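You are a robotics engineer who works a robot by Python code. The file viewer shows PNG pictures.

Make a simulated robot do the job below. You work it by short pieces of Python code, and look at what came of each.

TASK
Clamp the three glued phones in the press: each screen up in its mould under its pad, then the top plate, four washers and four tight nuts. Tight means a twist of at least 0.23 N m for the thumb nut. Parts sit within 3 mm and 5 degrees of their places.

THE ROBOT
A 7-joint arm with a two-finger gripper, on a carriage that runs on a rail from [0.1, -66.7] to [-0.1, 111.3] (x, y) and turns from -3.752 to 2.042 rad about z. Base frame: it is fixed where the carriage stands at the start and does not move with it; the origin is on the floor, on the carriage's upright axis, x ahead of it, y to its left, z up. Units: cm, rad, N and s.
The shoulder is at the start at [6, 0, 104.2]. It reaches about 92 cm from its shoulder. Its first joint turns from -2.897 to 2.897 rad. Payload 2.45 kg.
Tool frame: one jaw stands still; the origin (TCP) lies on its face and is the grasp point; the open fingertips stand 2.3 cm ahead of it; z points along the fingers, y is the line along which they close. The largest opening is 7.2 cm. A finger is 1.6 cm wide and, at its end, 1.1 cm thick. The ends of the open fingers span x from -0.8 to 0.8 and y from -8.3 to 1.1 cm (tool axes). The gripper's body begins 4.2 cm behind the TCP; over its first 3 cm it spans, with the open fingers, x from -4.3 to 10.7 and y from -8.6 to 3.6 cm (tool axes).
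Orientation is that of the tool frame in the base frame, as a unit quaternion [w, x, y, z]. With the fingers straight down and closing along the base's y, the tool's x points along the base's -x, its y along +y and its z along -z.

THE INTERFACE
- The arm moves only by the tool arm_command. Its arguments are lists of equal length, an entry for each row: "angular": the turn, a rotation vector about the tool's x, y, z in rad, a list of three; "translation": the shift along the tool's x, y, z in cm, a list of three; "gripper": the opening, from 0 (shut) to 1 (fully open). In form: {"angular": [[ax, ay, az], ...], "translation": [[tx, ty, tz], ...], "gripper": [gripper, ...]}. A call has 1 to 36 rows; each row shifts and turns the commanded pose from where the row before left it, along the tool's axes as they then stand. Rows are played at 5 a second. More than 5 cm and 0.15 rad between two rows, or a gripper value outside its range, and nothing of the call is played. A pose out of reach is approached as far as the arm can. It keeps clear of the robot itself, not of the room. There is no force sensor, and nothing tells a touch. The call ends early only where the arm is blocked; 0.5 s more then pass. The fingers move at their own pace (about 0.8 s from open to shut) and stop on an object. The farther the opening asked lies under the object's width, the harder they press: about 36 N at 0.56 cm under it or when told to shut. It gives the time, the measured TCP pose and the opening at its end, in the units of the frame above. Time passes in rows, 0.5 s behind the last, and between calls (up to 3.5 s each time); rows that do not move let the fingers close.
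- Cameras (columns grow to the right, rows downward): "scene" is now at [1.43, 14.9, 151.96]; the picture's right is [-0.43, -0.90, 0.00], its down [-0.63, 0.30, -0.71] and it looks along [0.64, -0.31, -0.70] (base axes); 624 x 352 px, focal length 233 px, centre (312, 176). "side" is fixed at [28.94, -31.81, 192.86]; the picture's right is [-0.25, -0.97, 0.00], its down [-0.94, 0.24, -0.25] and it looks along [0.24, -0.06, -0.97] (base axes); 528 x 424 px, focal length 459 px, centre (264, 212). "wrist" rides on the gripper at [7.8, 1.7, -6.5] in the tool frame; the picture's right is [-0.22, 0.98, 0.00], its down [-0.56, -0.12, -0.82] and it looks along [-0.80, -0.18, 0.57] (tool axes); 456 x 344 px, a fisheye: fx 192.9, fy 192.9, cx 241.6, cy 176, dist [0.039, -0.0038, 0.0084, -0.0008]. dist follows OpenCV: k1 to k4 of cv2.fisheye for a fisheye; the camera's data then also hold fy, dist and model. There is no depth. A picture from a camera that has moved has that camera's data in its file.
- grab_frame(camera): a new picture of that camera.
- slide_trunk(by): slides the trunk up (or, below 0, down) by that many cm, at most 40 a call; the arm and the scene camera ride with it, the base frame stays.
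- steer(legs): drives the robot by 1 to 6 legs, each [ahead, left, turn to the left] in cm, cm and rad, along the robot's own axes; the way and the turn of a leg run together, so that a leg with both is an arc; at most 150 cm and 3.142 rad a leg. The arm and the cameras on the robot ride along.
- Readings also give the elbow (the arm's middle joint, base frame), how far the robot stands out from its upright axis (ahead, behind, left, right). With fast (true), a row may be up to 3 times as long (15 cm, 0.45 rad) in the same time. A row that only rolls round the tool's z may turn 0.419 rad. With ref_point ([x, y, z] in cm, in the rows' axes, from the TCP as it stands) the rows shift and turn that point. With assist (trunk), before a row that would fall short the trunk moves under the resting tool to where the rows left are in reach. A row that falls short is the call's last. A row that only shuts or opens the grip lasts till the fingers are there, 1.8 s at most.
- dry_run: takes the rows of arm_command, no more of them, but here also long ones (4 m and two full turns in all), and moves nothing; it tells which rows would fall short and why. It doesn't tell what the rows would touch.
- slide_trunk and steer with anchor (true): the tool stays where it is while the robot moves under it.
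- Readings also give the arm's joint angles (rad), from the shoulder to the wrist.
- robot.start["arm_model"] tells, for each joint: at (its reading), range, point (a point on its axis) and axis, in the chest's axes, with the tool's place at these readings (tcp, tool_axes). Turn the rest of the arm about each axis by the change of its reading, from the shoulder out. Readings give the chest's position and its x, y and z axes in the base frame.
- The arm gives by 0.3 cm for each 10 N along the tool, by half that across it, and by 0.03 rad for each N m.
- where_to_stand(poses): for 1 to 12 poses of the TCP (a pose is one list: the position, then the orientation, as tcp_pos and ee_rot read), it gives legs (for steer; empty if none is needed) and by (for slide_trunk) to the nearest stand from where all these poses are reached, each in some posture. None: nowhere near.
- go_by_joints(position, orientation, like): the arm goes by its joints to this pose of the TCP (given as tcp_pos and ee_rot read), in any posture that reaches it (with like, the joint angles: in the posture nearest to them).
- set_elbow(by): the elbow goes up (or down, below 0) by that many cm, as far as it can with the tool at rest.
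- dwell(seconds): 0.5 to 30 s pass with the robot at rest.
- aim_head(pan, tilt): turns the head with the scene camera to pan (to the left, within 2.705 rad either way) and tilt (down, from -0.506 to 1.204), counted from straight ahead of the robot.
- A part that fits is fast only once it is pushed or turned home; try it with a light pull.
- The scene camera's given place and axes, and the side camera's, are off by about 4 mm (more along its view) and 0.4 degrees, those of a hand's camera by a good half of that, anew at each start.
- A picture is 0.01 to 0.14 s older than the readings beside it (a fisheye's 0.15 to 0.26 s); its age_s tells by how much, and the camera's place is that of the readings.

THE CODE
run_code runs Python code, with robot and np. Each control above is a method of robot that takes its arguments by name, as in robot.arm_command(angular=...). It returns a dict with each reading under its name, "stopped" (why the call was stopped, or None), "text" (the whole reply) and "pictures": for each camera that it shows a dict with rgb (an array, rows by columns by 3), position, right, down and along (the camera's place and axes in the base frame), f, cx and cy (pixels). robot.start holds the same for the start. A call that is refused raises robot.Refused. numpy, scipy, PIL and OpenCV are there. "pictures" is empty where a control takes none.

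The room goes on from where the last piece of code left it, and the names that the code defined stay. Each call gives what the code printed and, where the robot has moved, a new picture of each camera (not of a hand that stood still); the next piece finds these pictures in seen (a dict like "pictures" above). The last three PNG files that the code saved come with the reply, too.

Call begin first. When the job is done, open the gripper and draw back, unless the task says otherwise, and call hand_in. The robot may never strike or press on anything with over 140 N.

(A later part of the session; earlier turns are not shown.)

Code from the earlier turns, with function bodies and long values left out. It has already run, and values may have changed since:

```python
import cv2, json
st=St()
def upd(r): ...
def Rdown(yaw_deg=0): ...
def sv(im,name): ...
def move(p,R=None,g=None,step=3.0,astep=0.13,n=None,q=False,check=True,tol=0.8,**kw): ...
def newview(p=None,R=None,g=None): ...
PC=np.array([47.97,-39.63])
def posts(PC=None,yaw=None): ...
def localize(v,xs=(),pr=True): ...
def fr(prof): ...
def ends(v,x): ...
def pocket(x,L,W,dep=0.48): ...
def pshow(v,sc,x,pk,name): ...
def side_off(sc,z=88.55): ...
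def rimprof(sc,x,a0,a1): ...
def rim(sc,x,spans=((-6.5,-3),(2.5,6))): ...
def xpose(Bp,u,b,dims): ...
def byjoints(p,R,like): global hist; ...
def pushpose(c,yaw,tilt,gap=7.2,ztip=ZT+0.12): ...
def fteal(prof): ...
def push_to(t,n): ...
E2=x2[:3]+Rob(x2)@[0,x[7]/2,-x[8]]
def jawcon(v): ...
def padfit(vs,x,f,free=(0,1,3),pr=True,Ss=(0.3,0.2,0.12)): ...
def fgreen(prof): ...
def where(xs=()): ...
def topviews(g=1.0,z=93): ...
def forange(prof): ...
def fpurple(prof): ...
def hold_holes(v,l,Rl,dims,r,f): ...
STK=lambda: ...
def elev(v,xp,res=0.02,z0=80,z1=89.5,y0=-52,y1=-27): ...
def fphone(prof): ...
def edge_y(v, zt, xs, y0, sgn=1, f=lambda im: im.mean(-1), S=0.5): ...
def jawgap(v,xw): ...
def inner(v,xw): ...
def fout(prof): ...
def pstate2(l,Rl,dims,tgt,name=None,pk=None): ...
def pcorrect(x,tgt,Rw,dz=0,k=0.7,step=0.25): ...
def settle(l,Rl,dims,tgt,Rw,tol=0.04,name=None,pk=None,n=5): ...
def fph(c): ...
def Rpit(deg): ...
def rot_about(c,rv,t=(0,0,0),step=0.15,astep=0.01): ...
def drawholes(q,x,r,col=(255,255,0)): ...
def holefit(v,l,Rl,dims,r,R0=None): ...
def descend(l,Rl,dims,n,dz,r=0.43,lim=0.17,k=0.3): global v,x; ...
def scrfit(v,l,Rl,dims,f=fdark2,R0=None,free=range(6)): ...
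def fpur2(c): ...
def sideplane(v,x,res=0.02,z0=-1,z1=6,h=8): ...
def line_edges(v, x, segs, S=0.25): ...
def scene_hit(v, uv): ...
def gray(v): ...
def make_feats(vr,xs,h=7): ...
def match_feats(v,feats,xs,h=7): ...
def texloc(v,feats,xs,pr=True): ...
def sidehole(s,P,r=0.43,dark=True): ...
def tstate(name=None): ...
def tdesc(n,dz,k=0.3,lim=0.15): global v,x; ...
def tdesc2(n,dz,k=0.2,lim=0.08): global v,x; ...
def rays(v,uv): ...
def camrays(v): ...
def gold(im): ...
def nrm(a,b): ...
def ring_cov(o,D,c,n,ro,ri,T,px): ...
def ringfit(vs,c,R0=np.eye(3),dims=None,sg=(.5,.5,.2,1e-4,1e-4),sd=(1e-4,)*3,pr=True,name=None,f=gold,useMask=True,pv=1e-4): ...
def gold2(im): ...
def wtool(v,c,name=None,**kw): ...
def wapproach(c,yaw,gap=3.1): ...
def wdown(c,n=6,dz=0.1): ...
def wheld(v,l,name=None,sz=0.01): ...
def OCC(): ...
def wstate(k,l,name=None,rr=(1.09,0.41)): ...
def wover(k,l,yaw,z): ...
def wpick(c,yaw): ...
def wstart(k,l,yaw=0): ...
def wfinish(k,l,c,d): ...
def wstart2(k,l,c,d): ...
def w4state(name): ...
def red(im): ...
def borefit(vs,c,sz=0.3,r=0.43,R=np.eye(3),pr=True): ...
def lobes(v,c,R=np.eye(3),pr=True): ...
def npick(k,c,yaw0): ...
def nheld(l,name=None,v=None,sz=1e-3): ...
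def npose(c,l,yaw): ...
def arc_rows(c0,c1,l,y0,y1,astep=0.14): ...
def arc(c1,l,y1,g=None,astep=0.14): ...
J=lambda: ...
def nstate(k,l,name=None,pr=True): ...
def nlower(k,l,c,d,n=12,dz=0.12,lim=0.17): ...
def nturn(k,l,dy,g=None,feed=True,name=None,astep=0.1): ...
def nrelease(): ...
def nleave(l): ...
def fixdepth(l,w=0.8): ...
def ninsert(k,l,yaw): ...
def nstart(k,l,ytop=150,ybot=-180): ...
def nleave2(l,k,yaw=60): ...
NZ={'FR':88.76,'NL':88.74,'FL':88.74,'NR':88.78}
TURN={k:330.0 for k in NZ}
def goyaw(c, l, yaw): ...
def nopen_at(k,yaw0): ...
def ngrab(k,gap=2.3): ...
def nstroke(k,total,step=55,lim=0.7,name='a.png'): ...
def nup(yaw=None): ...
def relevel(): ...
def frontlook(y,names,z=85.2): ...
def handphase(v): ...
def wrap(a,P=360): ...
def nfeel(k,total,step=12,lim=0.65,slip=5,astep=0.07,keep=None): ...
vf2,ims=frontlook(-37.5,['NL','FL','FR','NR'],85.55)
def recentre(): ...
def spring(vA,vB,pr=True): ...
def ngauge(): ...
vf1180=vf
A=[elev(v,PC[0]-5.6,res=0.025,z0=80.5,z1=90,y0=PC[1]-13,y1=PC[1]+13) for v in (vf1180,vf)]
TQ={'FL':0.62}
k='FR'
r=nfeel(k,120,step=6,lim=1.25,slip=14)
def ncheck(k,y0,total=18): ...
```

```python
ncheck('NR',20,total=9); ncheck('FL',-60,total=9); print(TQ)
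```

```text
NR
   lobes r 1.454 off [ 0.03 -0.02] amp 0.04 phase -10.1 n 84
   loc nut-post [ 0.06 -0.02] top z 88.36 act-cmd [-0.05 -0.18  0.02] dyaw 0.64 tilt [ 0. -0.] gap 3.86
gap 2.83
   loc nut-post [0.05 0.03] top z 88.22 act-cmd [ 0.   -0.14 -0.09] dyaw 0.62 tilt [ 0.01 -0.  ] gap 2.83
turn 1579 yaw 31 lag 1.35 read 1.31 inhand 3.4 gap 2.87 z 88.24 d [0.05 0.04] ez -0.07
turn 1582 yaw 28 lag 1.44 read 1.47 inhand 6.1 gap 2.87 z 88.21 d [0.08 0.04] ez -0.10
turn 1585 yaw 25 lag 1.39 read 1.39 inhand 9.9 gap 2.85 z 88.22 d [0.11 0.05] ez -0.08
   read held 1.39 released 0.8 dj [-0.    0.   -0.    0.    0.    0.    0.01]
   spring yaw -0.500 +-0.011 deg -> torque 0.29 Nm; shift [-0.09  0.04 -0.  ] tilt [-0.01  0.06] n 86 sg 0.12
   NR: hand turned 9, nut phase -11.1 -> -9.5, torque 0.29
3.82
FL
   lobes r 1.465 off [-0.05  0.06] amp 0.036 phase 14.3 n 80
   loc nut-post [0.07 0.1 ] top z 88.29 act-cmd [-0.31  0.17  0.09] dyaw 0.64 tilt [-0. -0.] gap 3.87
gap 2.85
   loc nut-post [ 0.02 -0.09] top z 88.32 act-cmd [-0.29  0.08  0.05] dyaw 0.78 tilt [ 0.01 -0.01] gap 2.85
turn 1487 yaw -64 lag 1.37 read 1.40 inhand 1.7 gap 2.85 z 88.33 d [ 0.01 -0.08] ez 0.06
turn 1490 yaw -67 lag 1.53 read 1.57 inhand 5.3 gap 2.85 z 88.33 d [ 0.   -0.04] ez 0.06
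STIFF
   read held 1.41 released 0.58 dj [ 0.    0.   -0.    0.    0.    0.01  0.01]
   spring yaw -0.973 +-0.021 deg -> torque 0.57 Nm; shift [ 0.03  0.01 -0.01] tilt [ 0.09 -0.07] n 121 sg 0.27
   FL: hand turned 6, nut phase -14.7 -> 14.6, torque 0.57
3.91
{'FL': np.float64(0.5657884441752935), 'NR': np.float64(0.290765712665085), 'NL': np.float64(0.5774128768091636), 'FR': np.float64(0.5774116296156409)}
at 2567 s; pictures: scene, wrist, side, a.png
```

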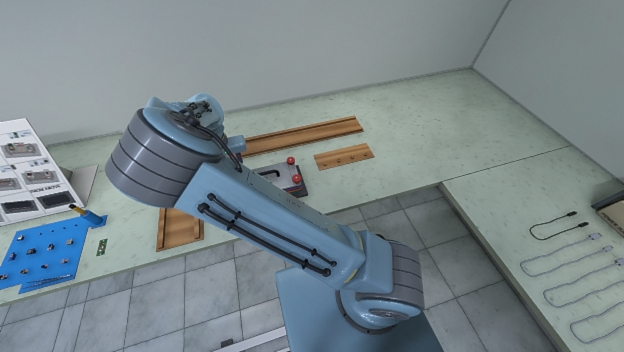

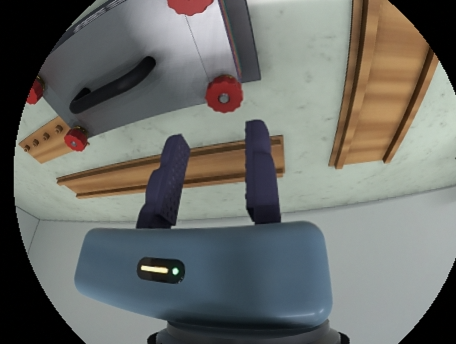

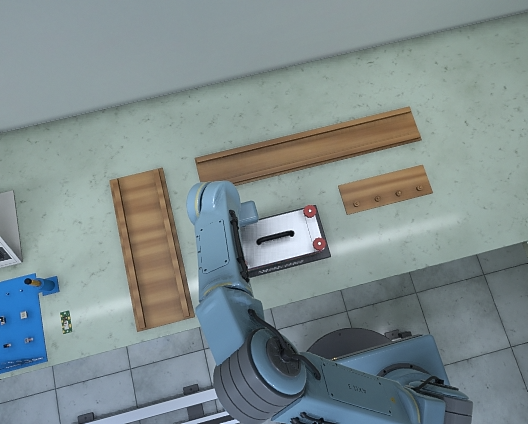

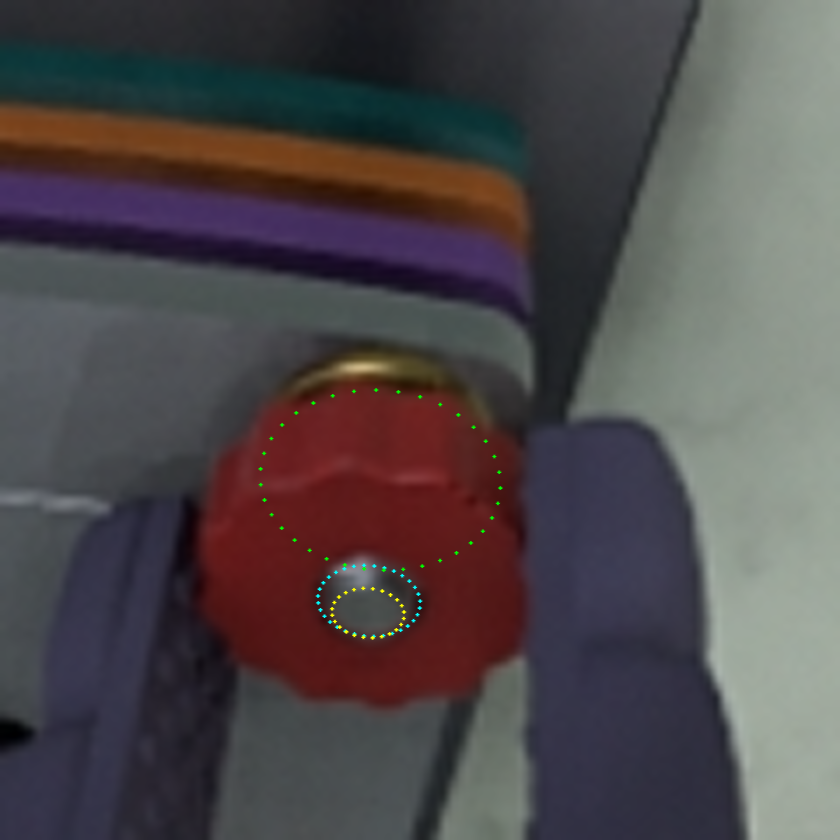

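```python
move(np.r_[st.cp[:2],97],q=True)
vf,E=frontlook(-37.5,['NL','FL','FR','NR'],85.55)
vf2,E2=frontlook(-44.5,['NL','FL','FR','NR'],85.55)
sv(np.vstack([np.hstack([E[0],E2[1]]),np.hstack([E2[2],E2[3]])]),'b.png')
A=[elev(v,PC[0]-5.6,res=0.025,z0=80.5,z1=90,y0=PC[1]-13,y1=PC[1]+13) for v in (vf,vf2)]
sv(np.vstack(A),'c.png')
```

```text
Traceback (most recent call last):
  File "code229", line 3, in <module>
    vf2,E2=frontlook(-44.5,['NL','FL','FR','NR'],85.55)
           ~~~~~~~~~^^^^^^^^^^^^^^^^^^^^^^^^^^^^^^^^^^^
  File "code202", line 5, in frontlook
    move([38,y,96],Rdown(0),g=1.0,q=True); vf=newview(pv_,Rv_)
                                              ~~~~~~~^^^^^^^^^
  File "code22", line 4, in newview
    if p is not None: move(p,R,g,q=True)
                      ~~~~^^^^^^^^^^^^^^
  File "code9", line 14, in move
    if not t.startswith('every row is in reach'): raise RuntimeError('dry: '+t)
                                                  ^^^^^^^^^^^^^^^^^^^^^^^^^^^^^
RuntimeError: dry: would fall short: row 4, 5 (row 4: joint 4 at its end (1 is at the shoulder); short by 1.3 cm and 0.07 rad; the last pose is in reach with the trunk moved by -15.0 cm; with assist the robot looks for a place from which the rows are in reach)
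at 2575 s; pictures: scene, wrist, side
```

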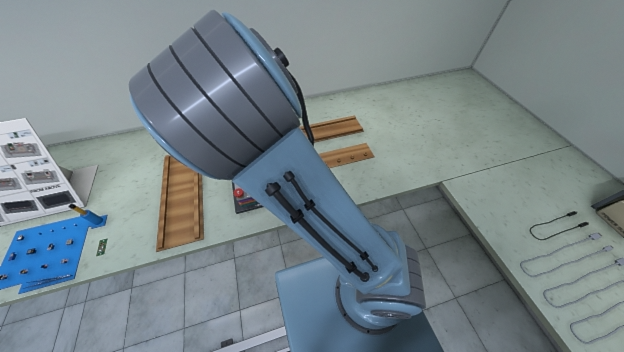

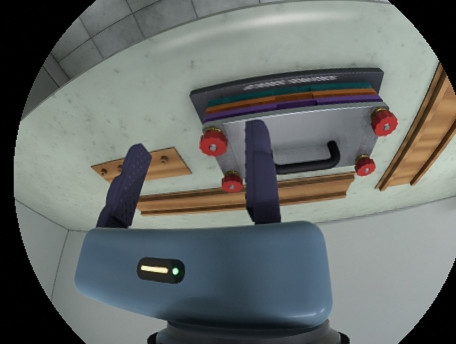

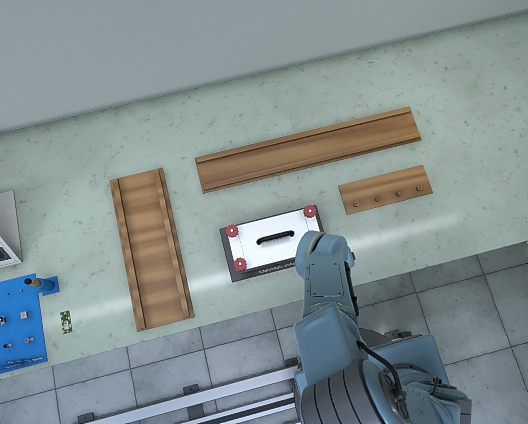

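```python
sv(np.vstack([np.hstack(E[:2]),np.hstack(E[2:])]),'b.png')
A=[elev(v,PC[0]-5.6,res=0.025,z0=80.5,z1=90,y0=PC[1]-13,y1=PC[1]+13) for v in (vf1180,vf)]
sv(np.vstack(A),'c.png')
v=newview(); v=localize(v,OCC()); print(J())
```

```text
loc shift [-0.04  0.04  0.03] [-0.01  0.01  0.06]
[-1.15, 0.5, -0.96, 2.36, 0.58, 0.72, -0.59]
at 2576 s; pictures: scene, wrist, side, b.png, c.png
```

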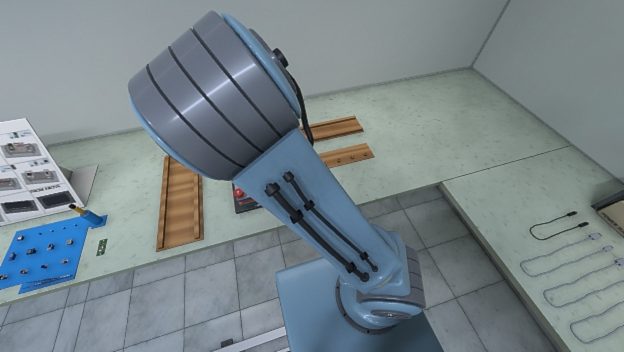

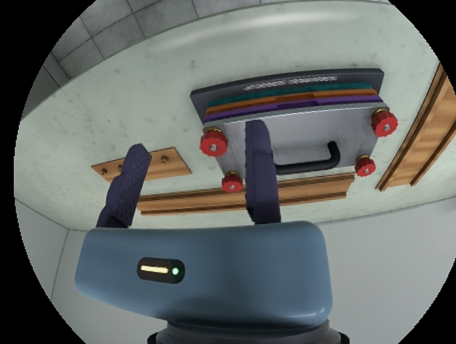

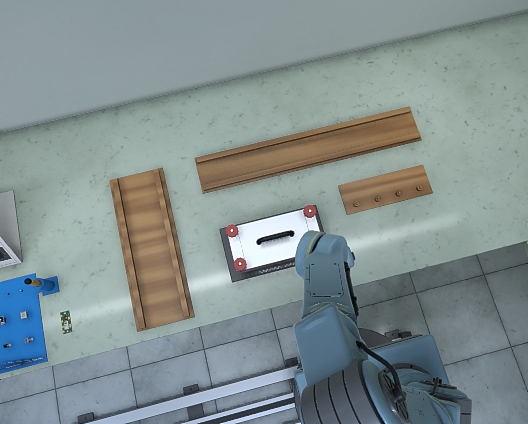

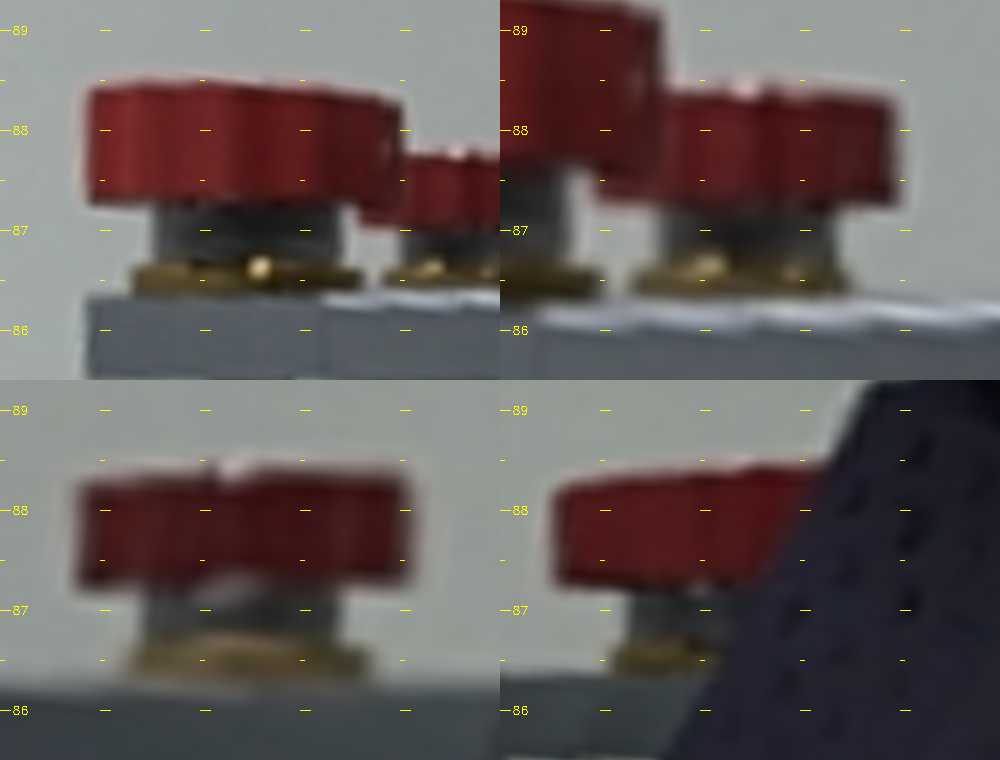

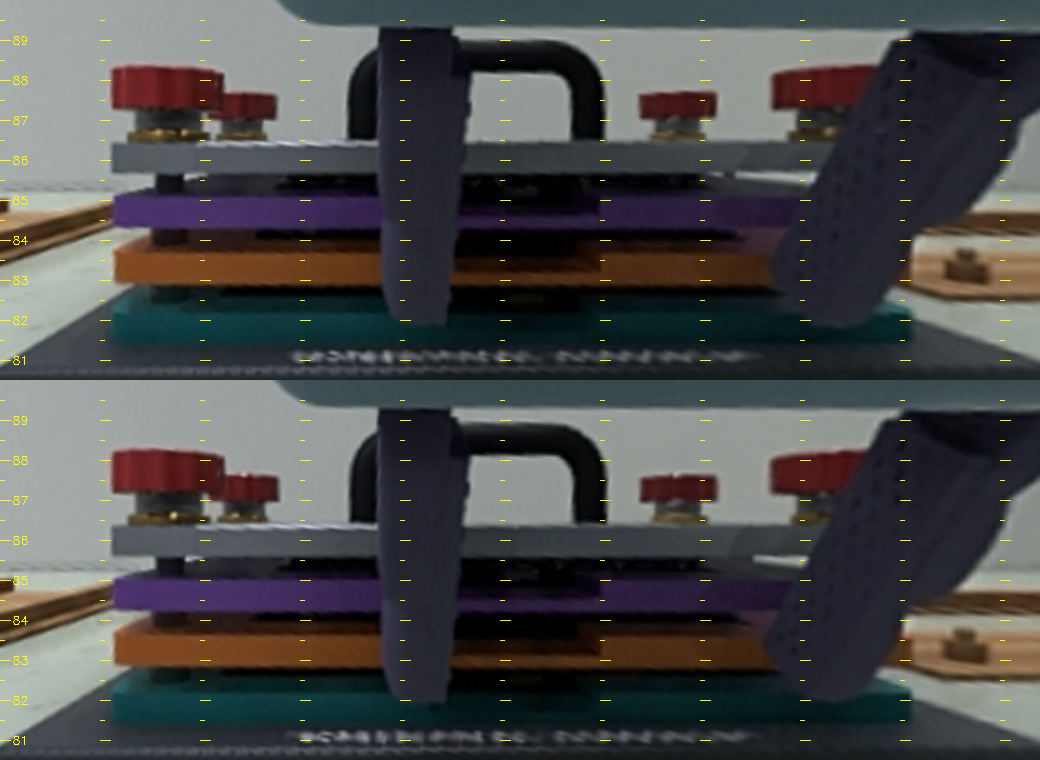

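```python
move([38,-44.5,104],Rdown(0),g=1.0,q=True)
move([40,-58,108],Rdown(0),g=1.0,q=True)
r=upd(robot.dwell(seconds=3)); print(r['text'])
s1=robot.grab_frame(camera='side')['pictures']['side']['rgb']; s0=robot.start['pictures']['side']['rgb']
im=np.vstack([s0[80:380],s1[80:380]]); sv(cv2.resize(im,None,fx=2,fy=2,interpolation=cv2.INTER_CUBIC),'b.png')
```

```text
clock: 2581.1
tcp_pos: [40.29, -57.92, 107.78]
ee_rot: [0.003, -0.004, 1.0, 0.004]
finger_gap: 7.21
joint angles: [-1.112, 0.239, -1.297, 2.204, 0.03, 1.04, -0.649]
elbow: [13.75, -49.6, 143.55]
trunk travel left (down, up): [-52.4, 6.6]
robot x, y, heading: [-0.02, -57.9, 0.014]
stands out: [46.5, 22.8, 190.2, 30.1]
chest position: [0.08, -57.83, 104.21]
chest axes: [[0.9999, 0.0135, 0.0], [-0.0135, 0.9999, 0.0], [0.0, 0.0, 1.0]]
head pan, tilt: [-0.302, 0.948]
at 2581 s; pictures: scene, wrist, side, b.png
```

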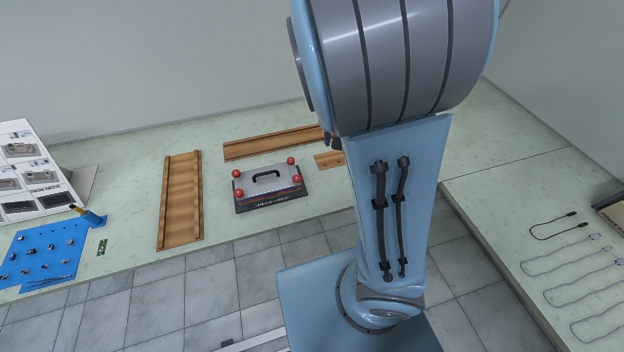

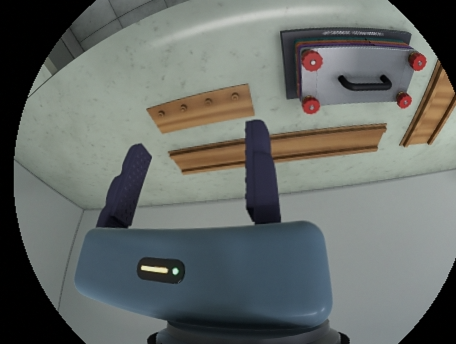

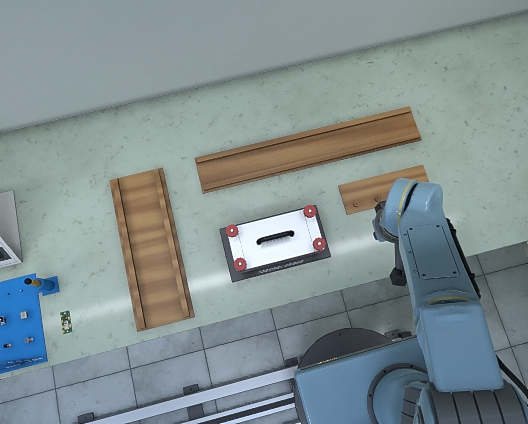

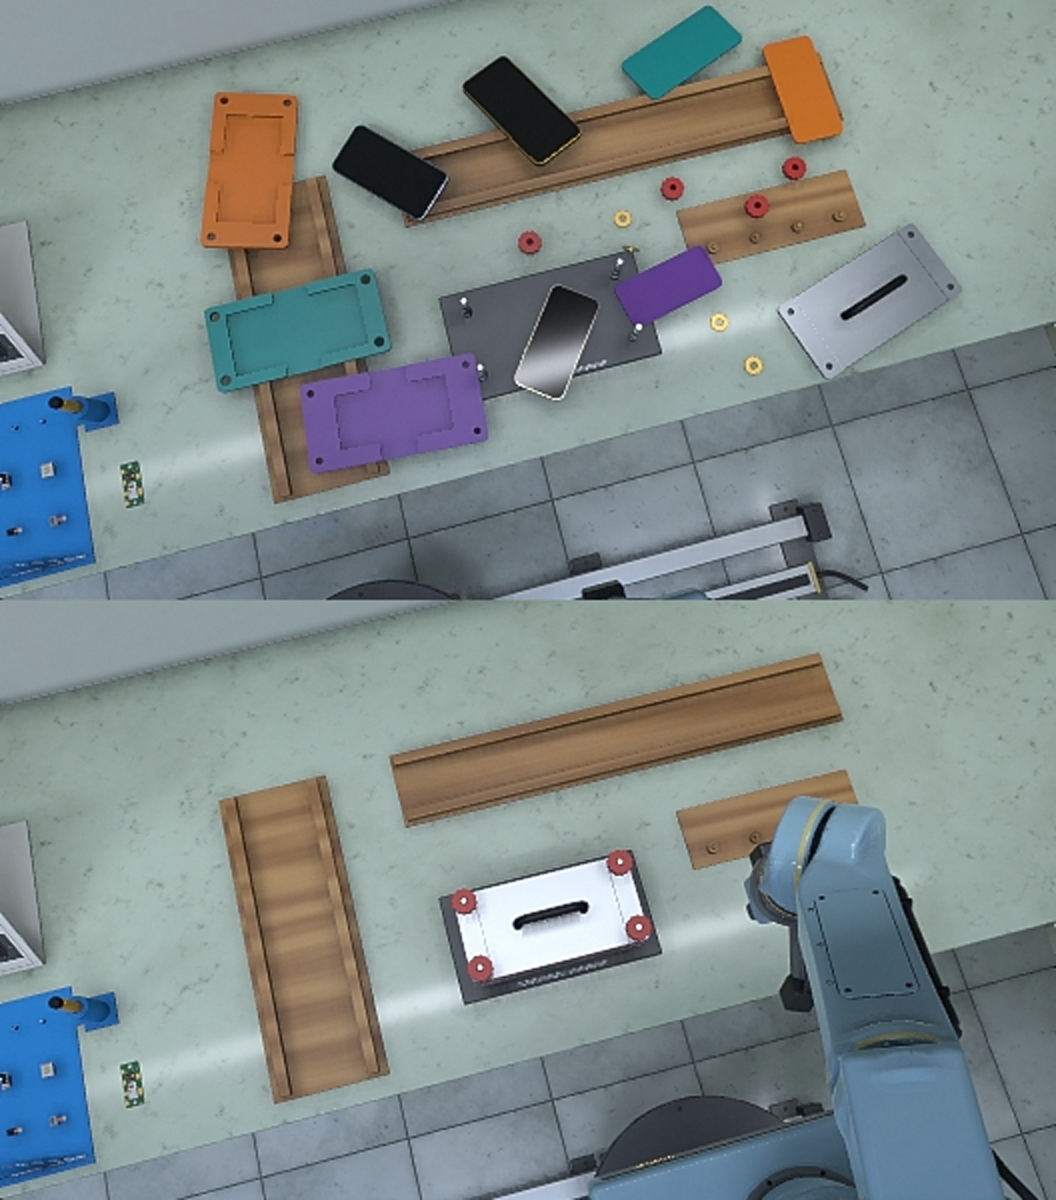

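Request:
hand_in()

```text
Handed in.
```

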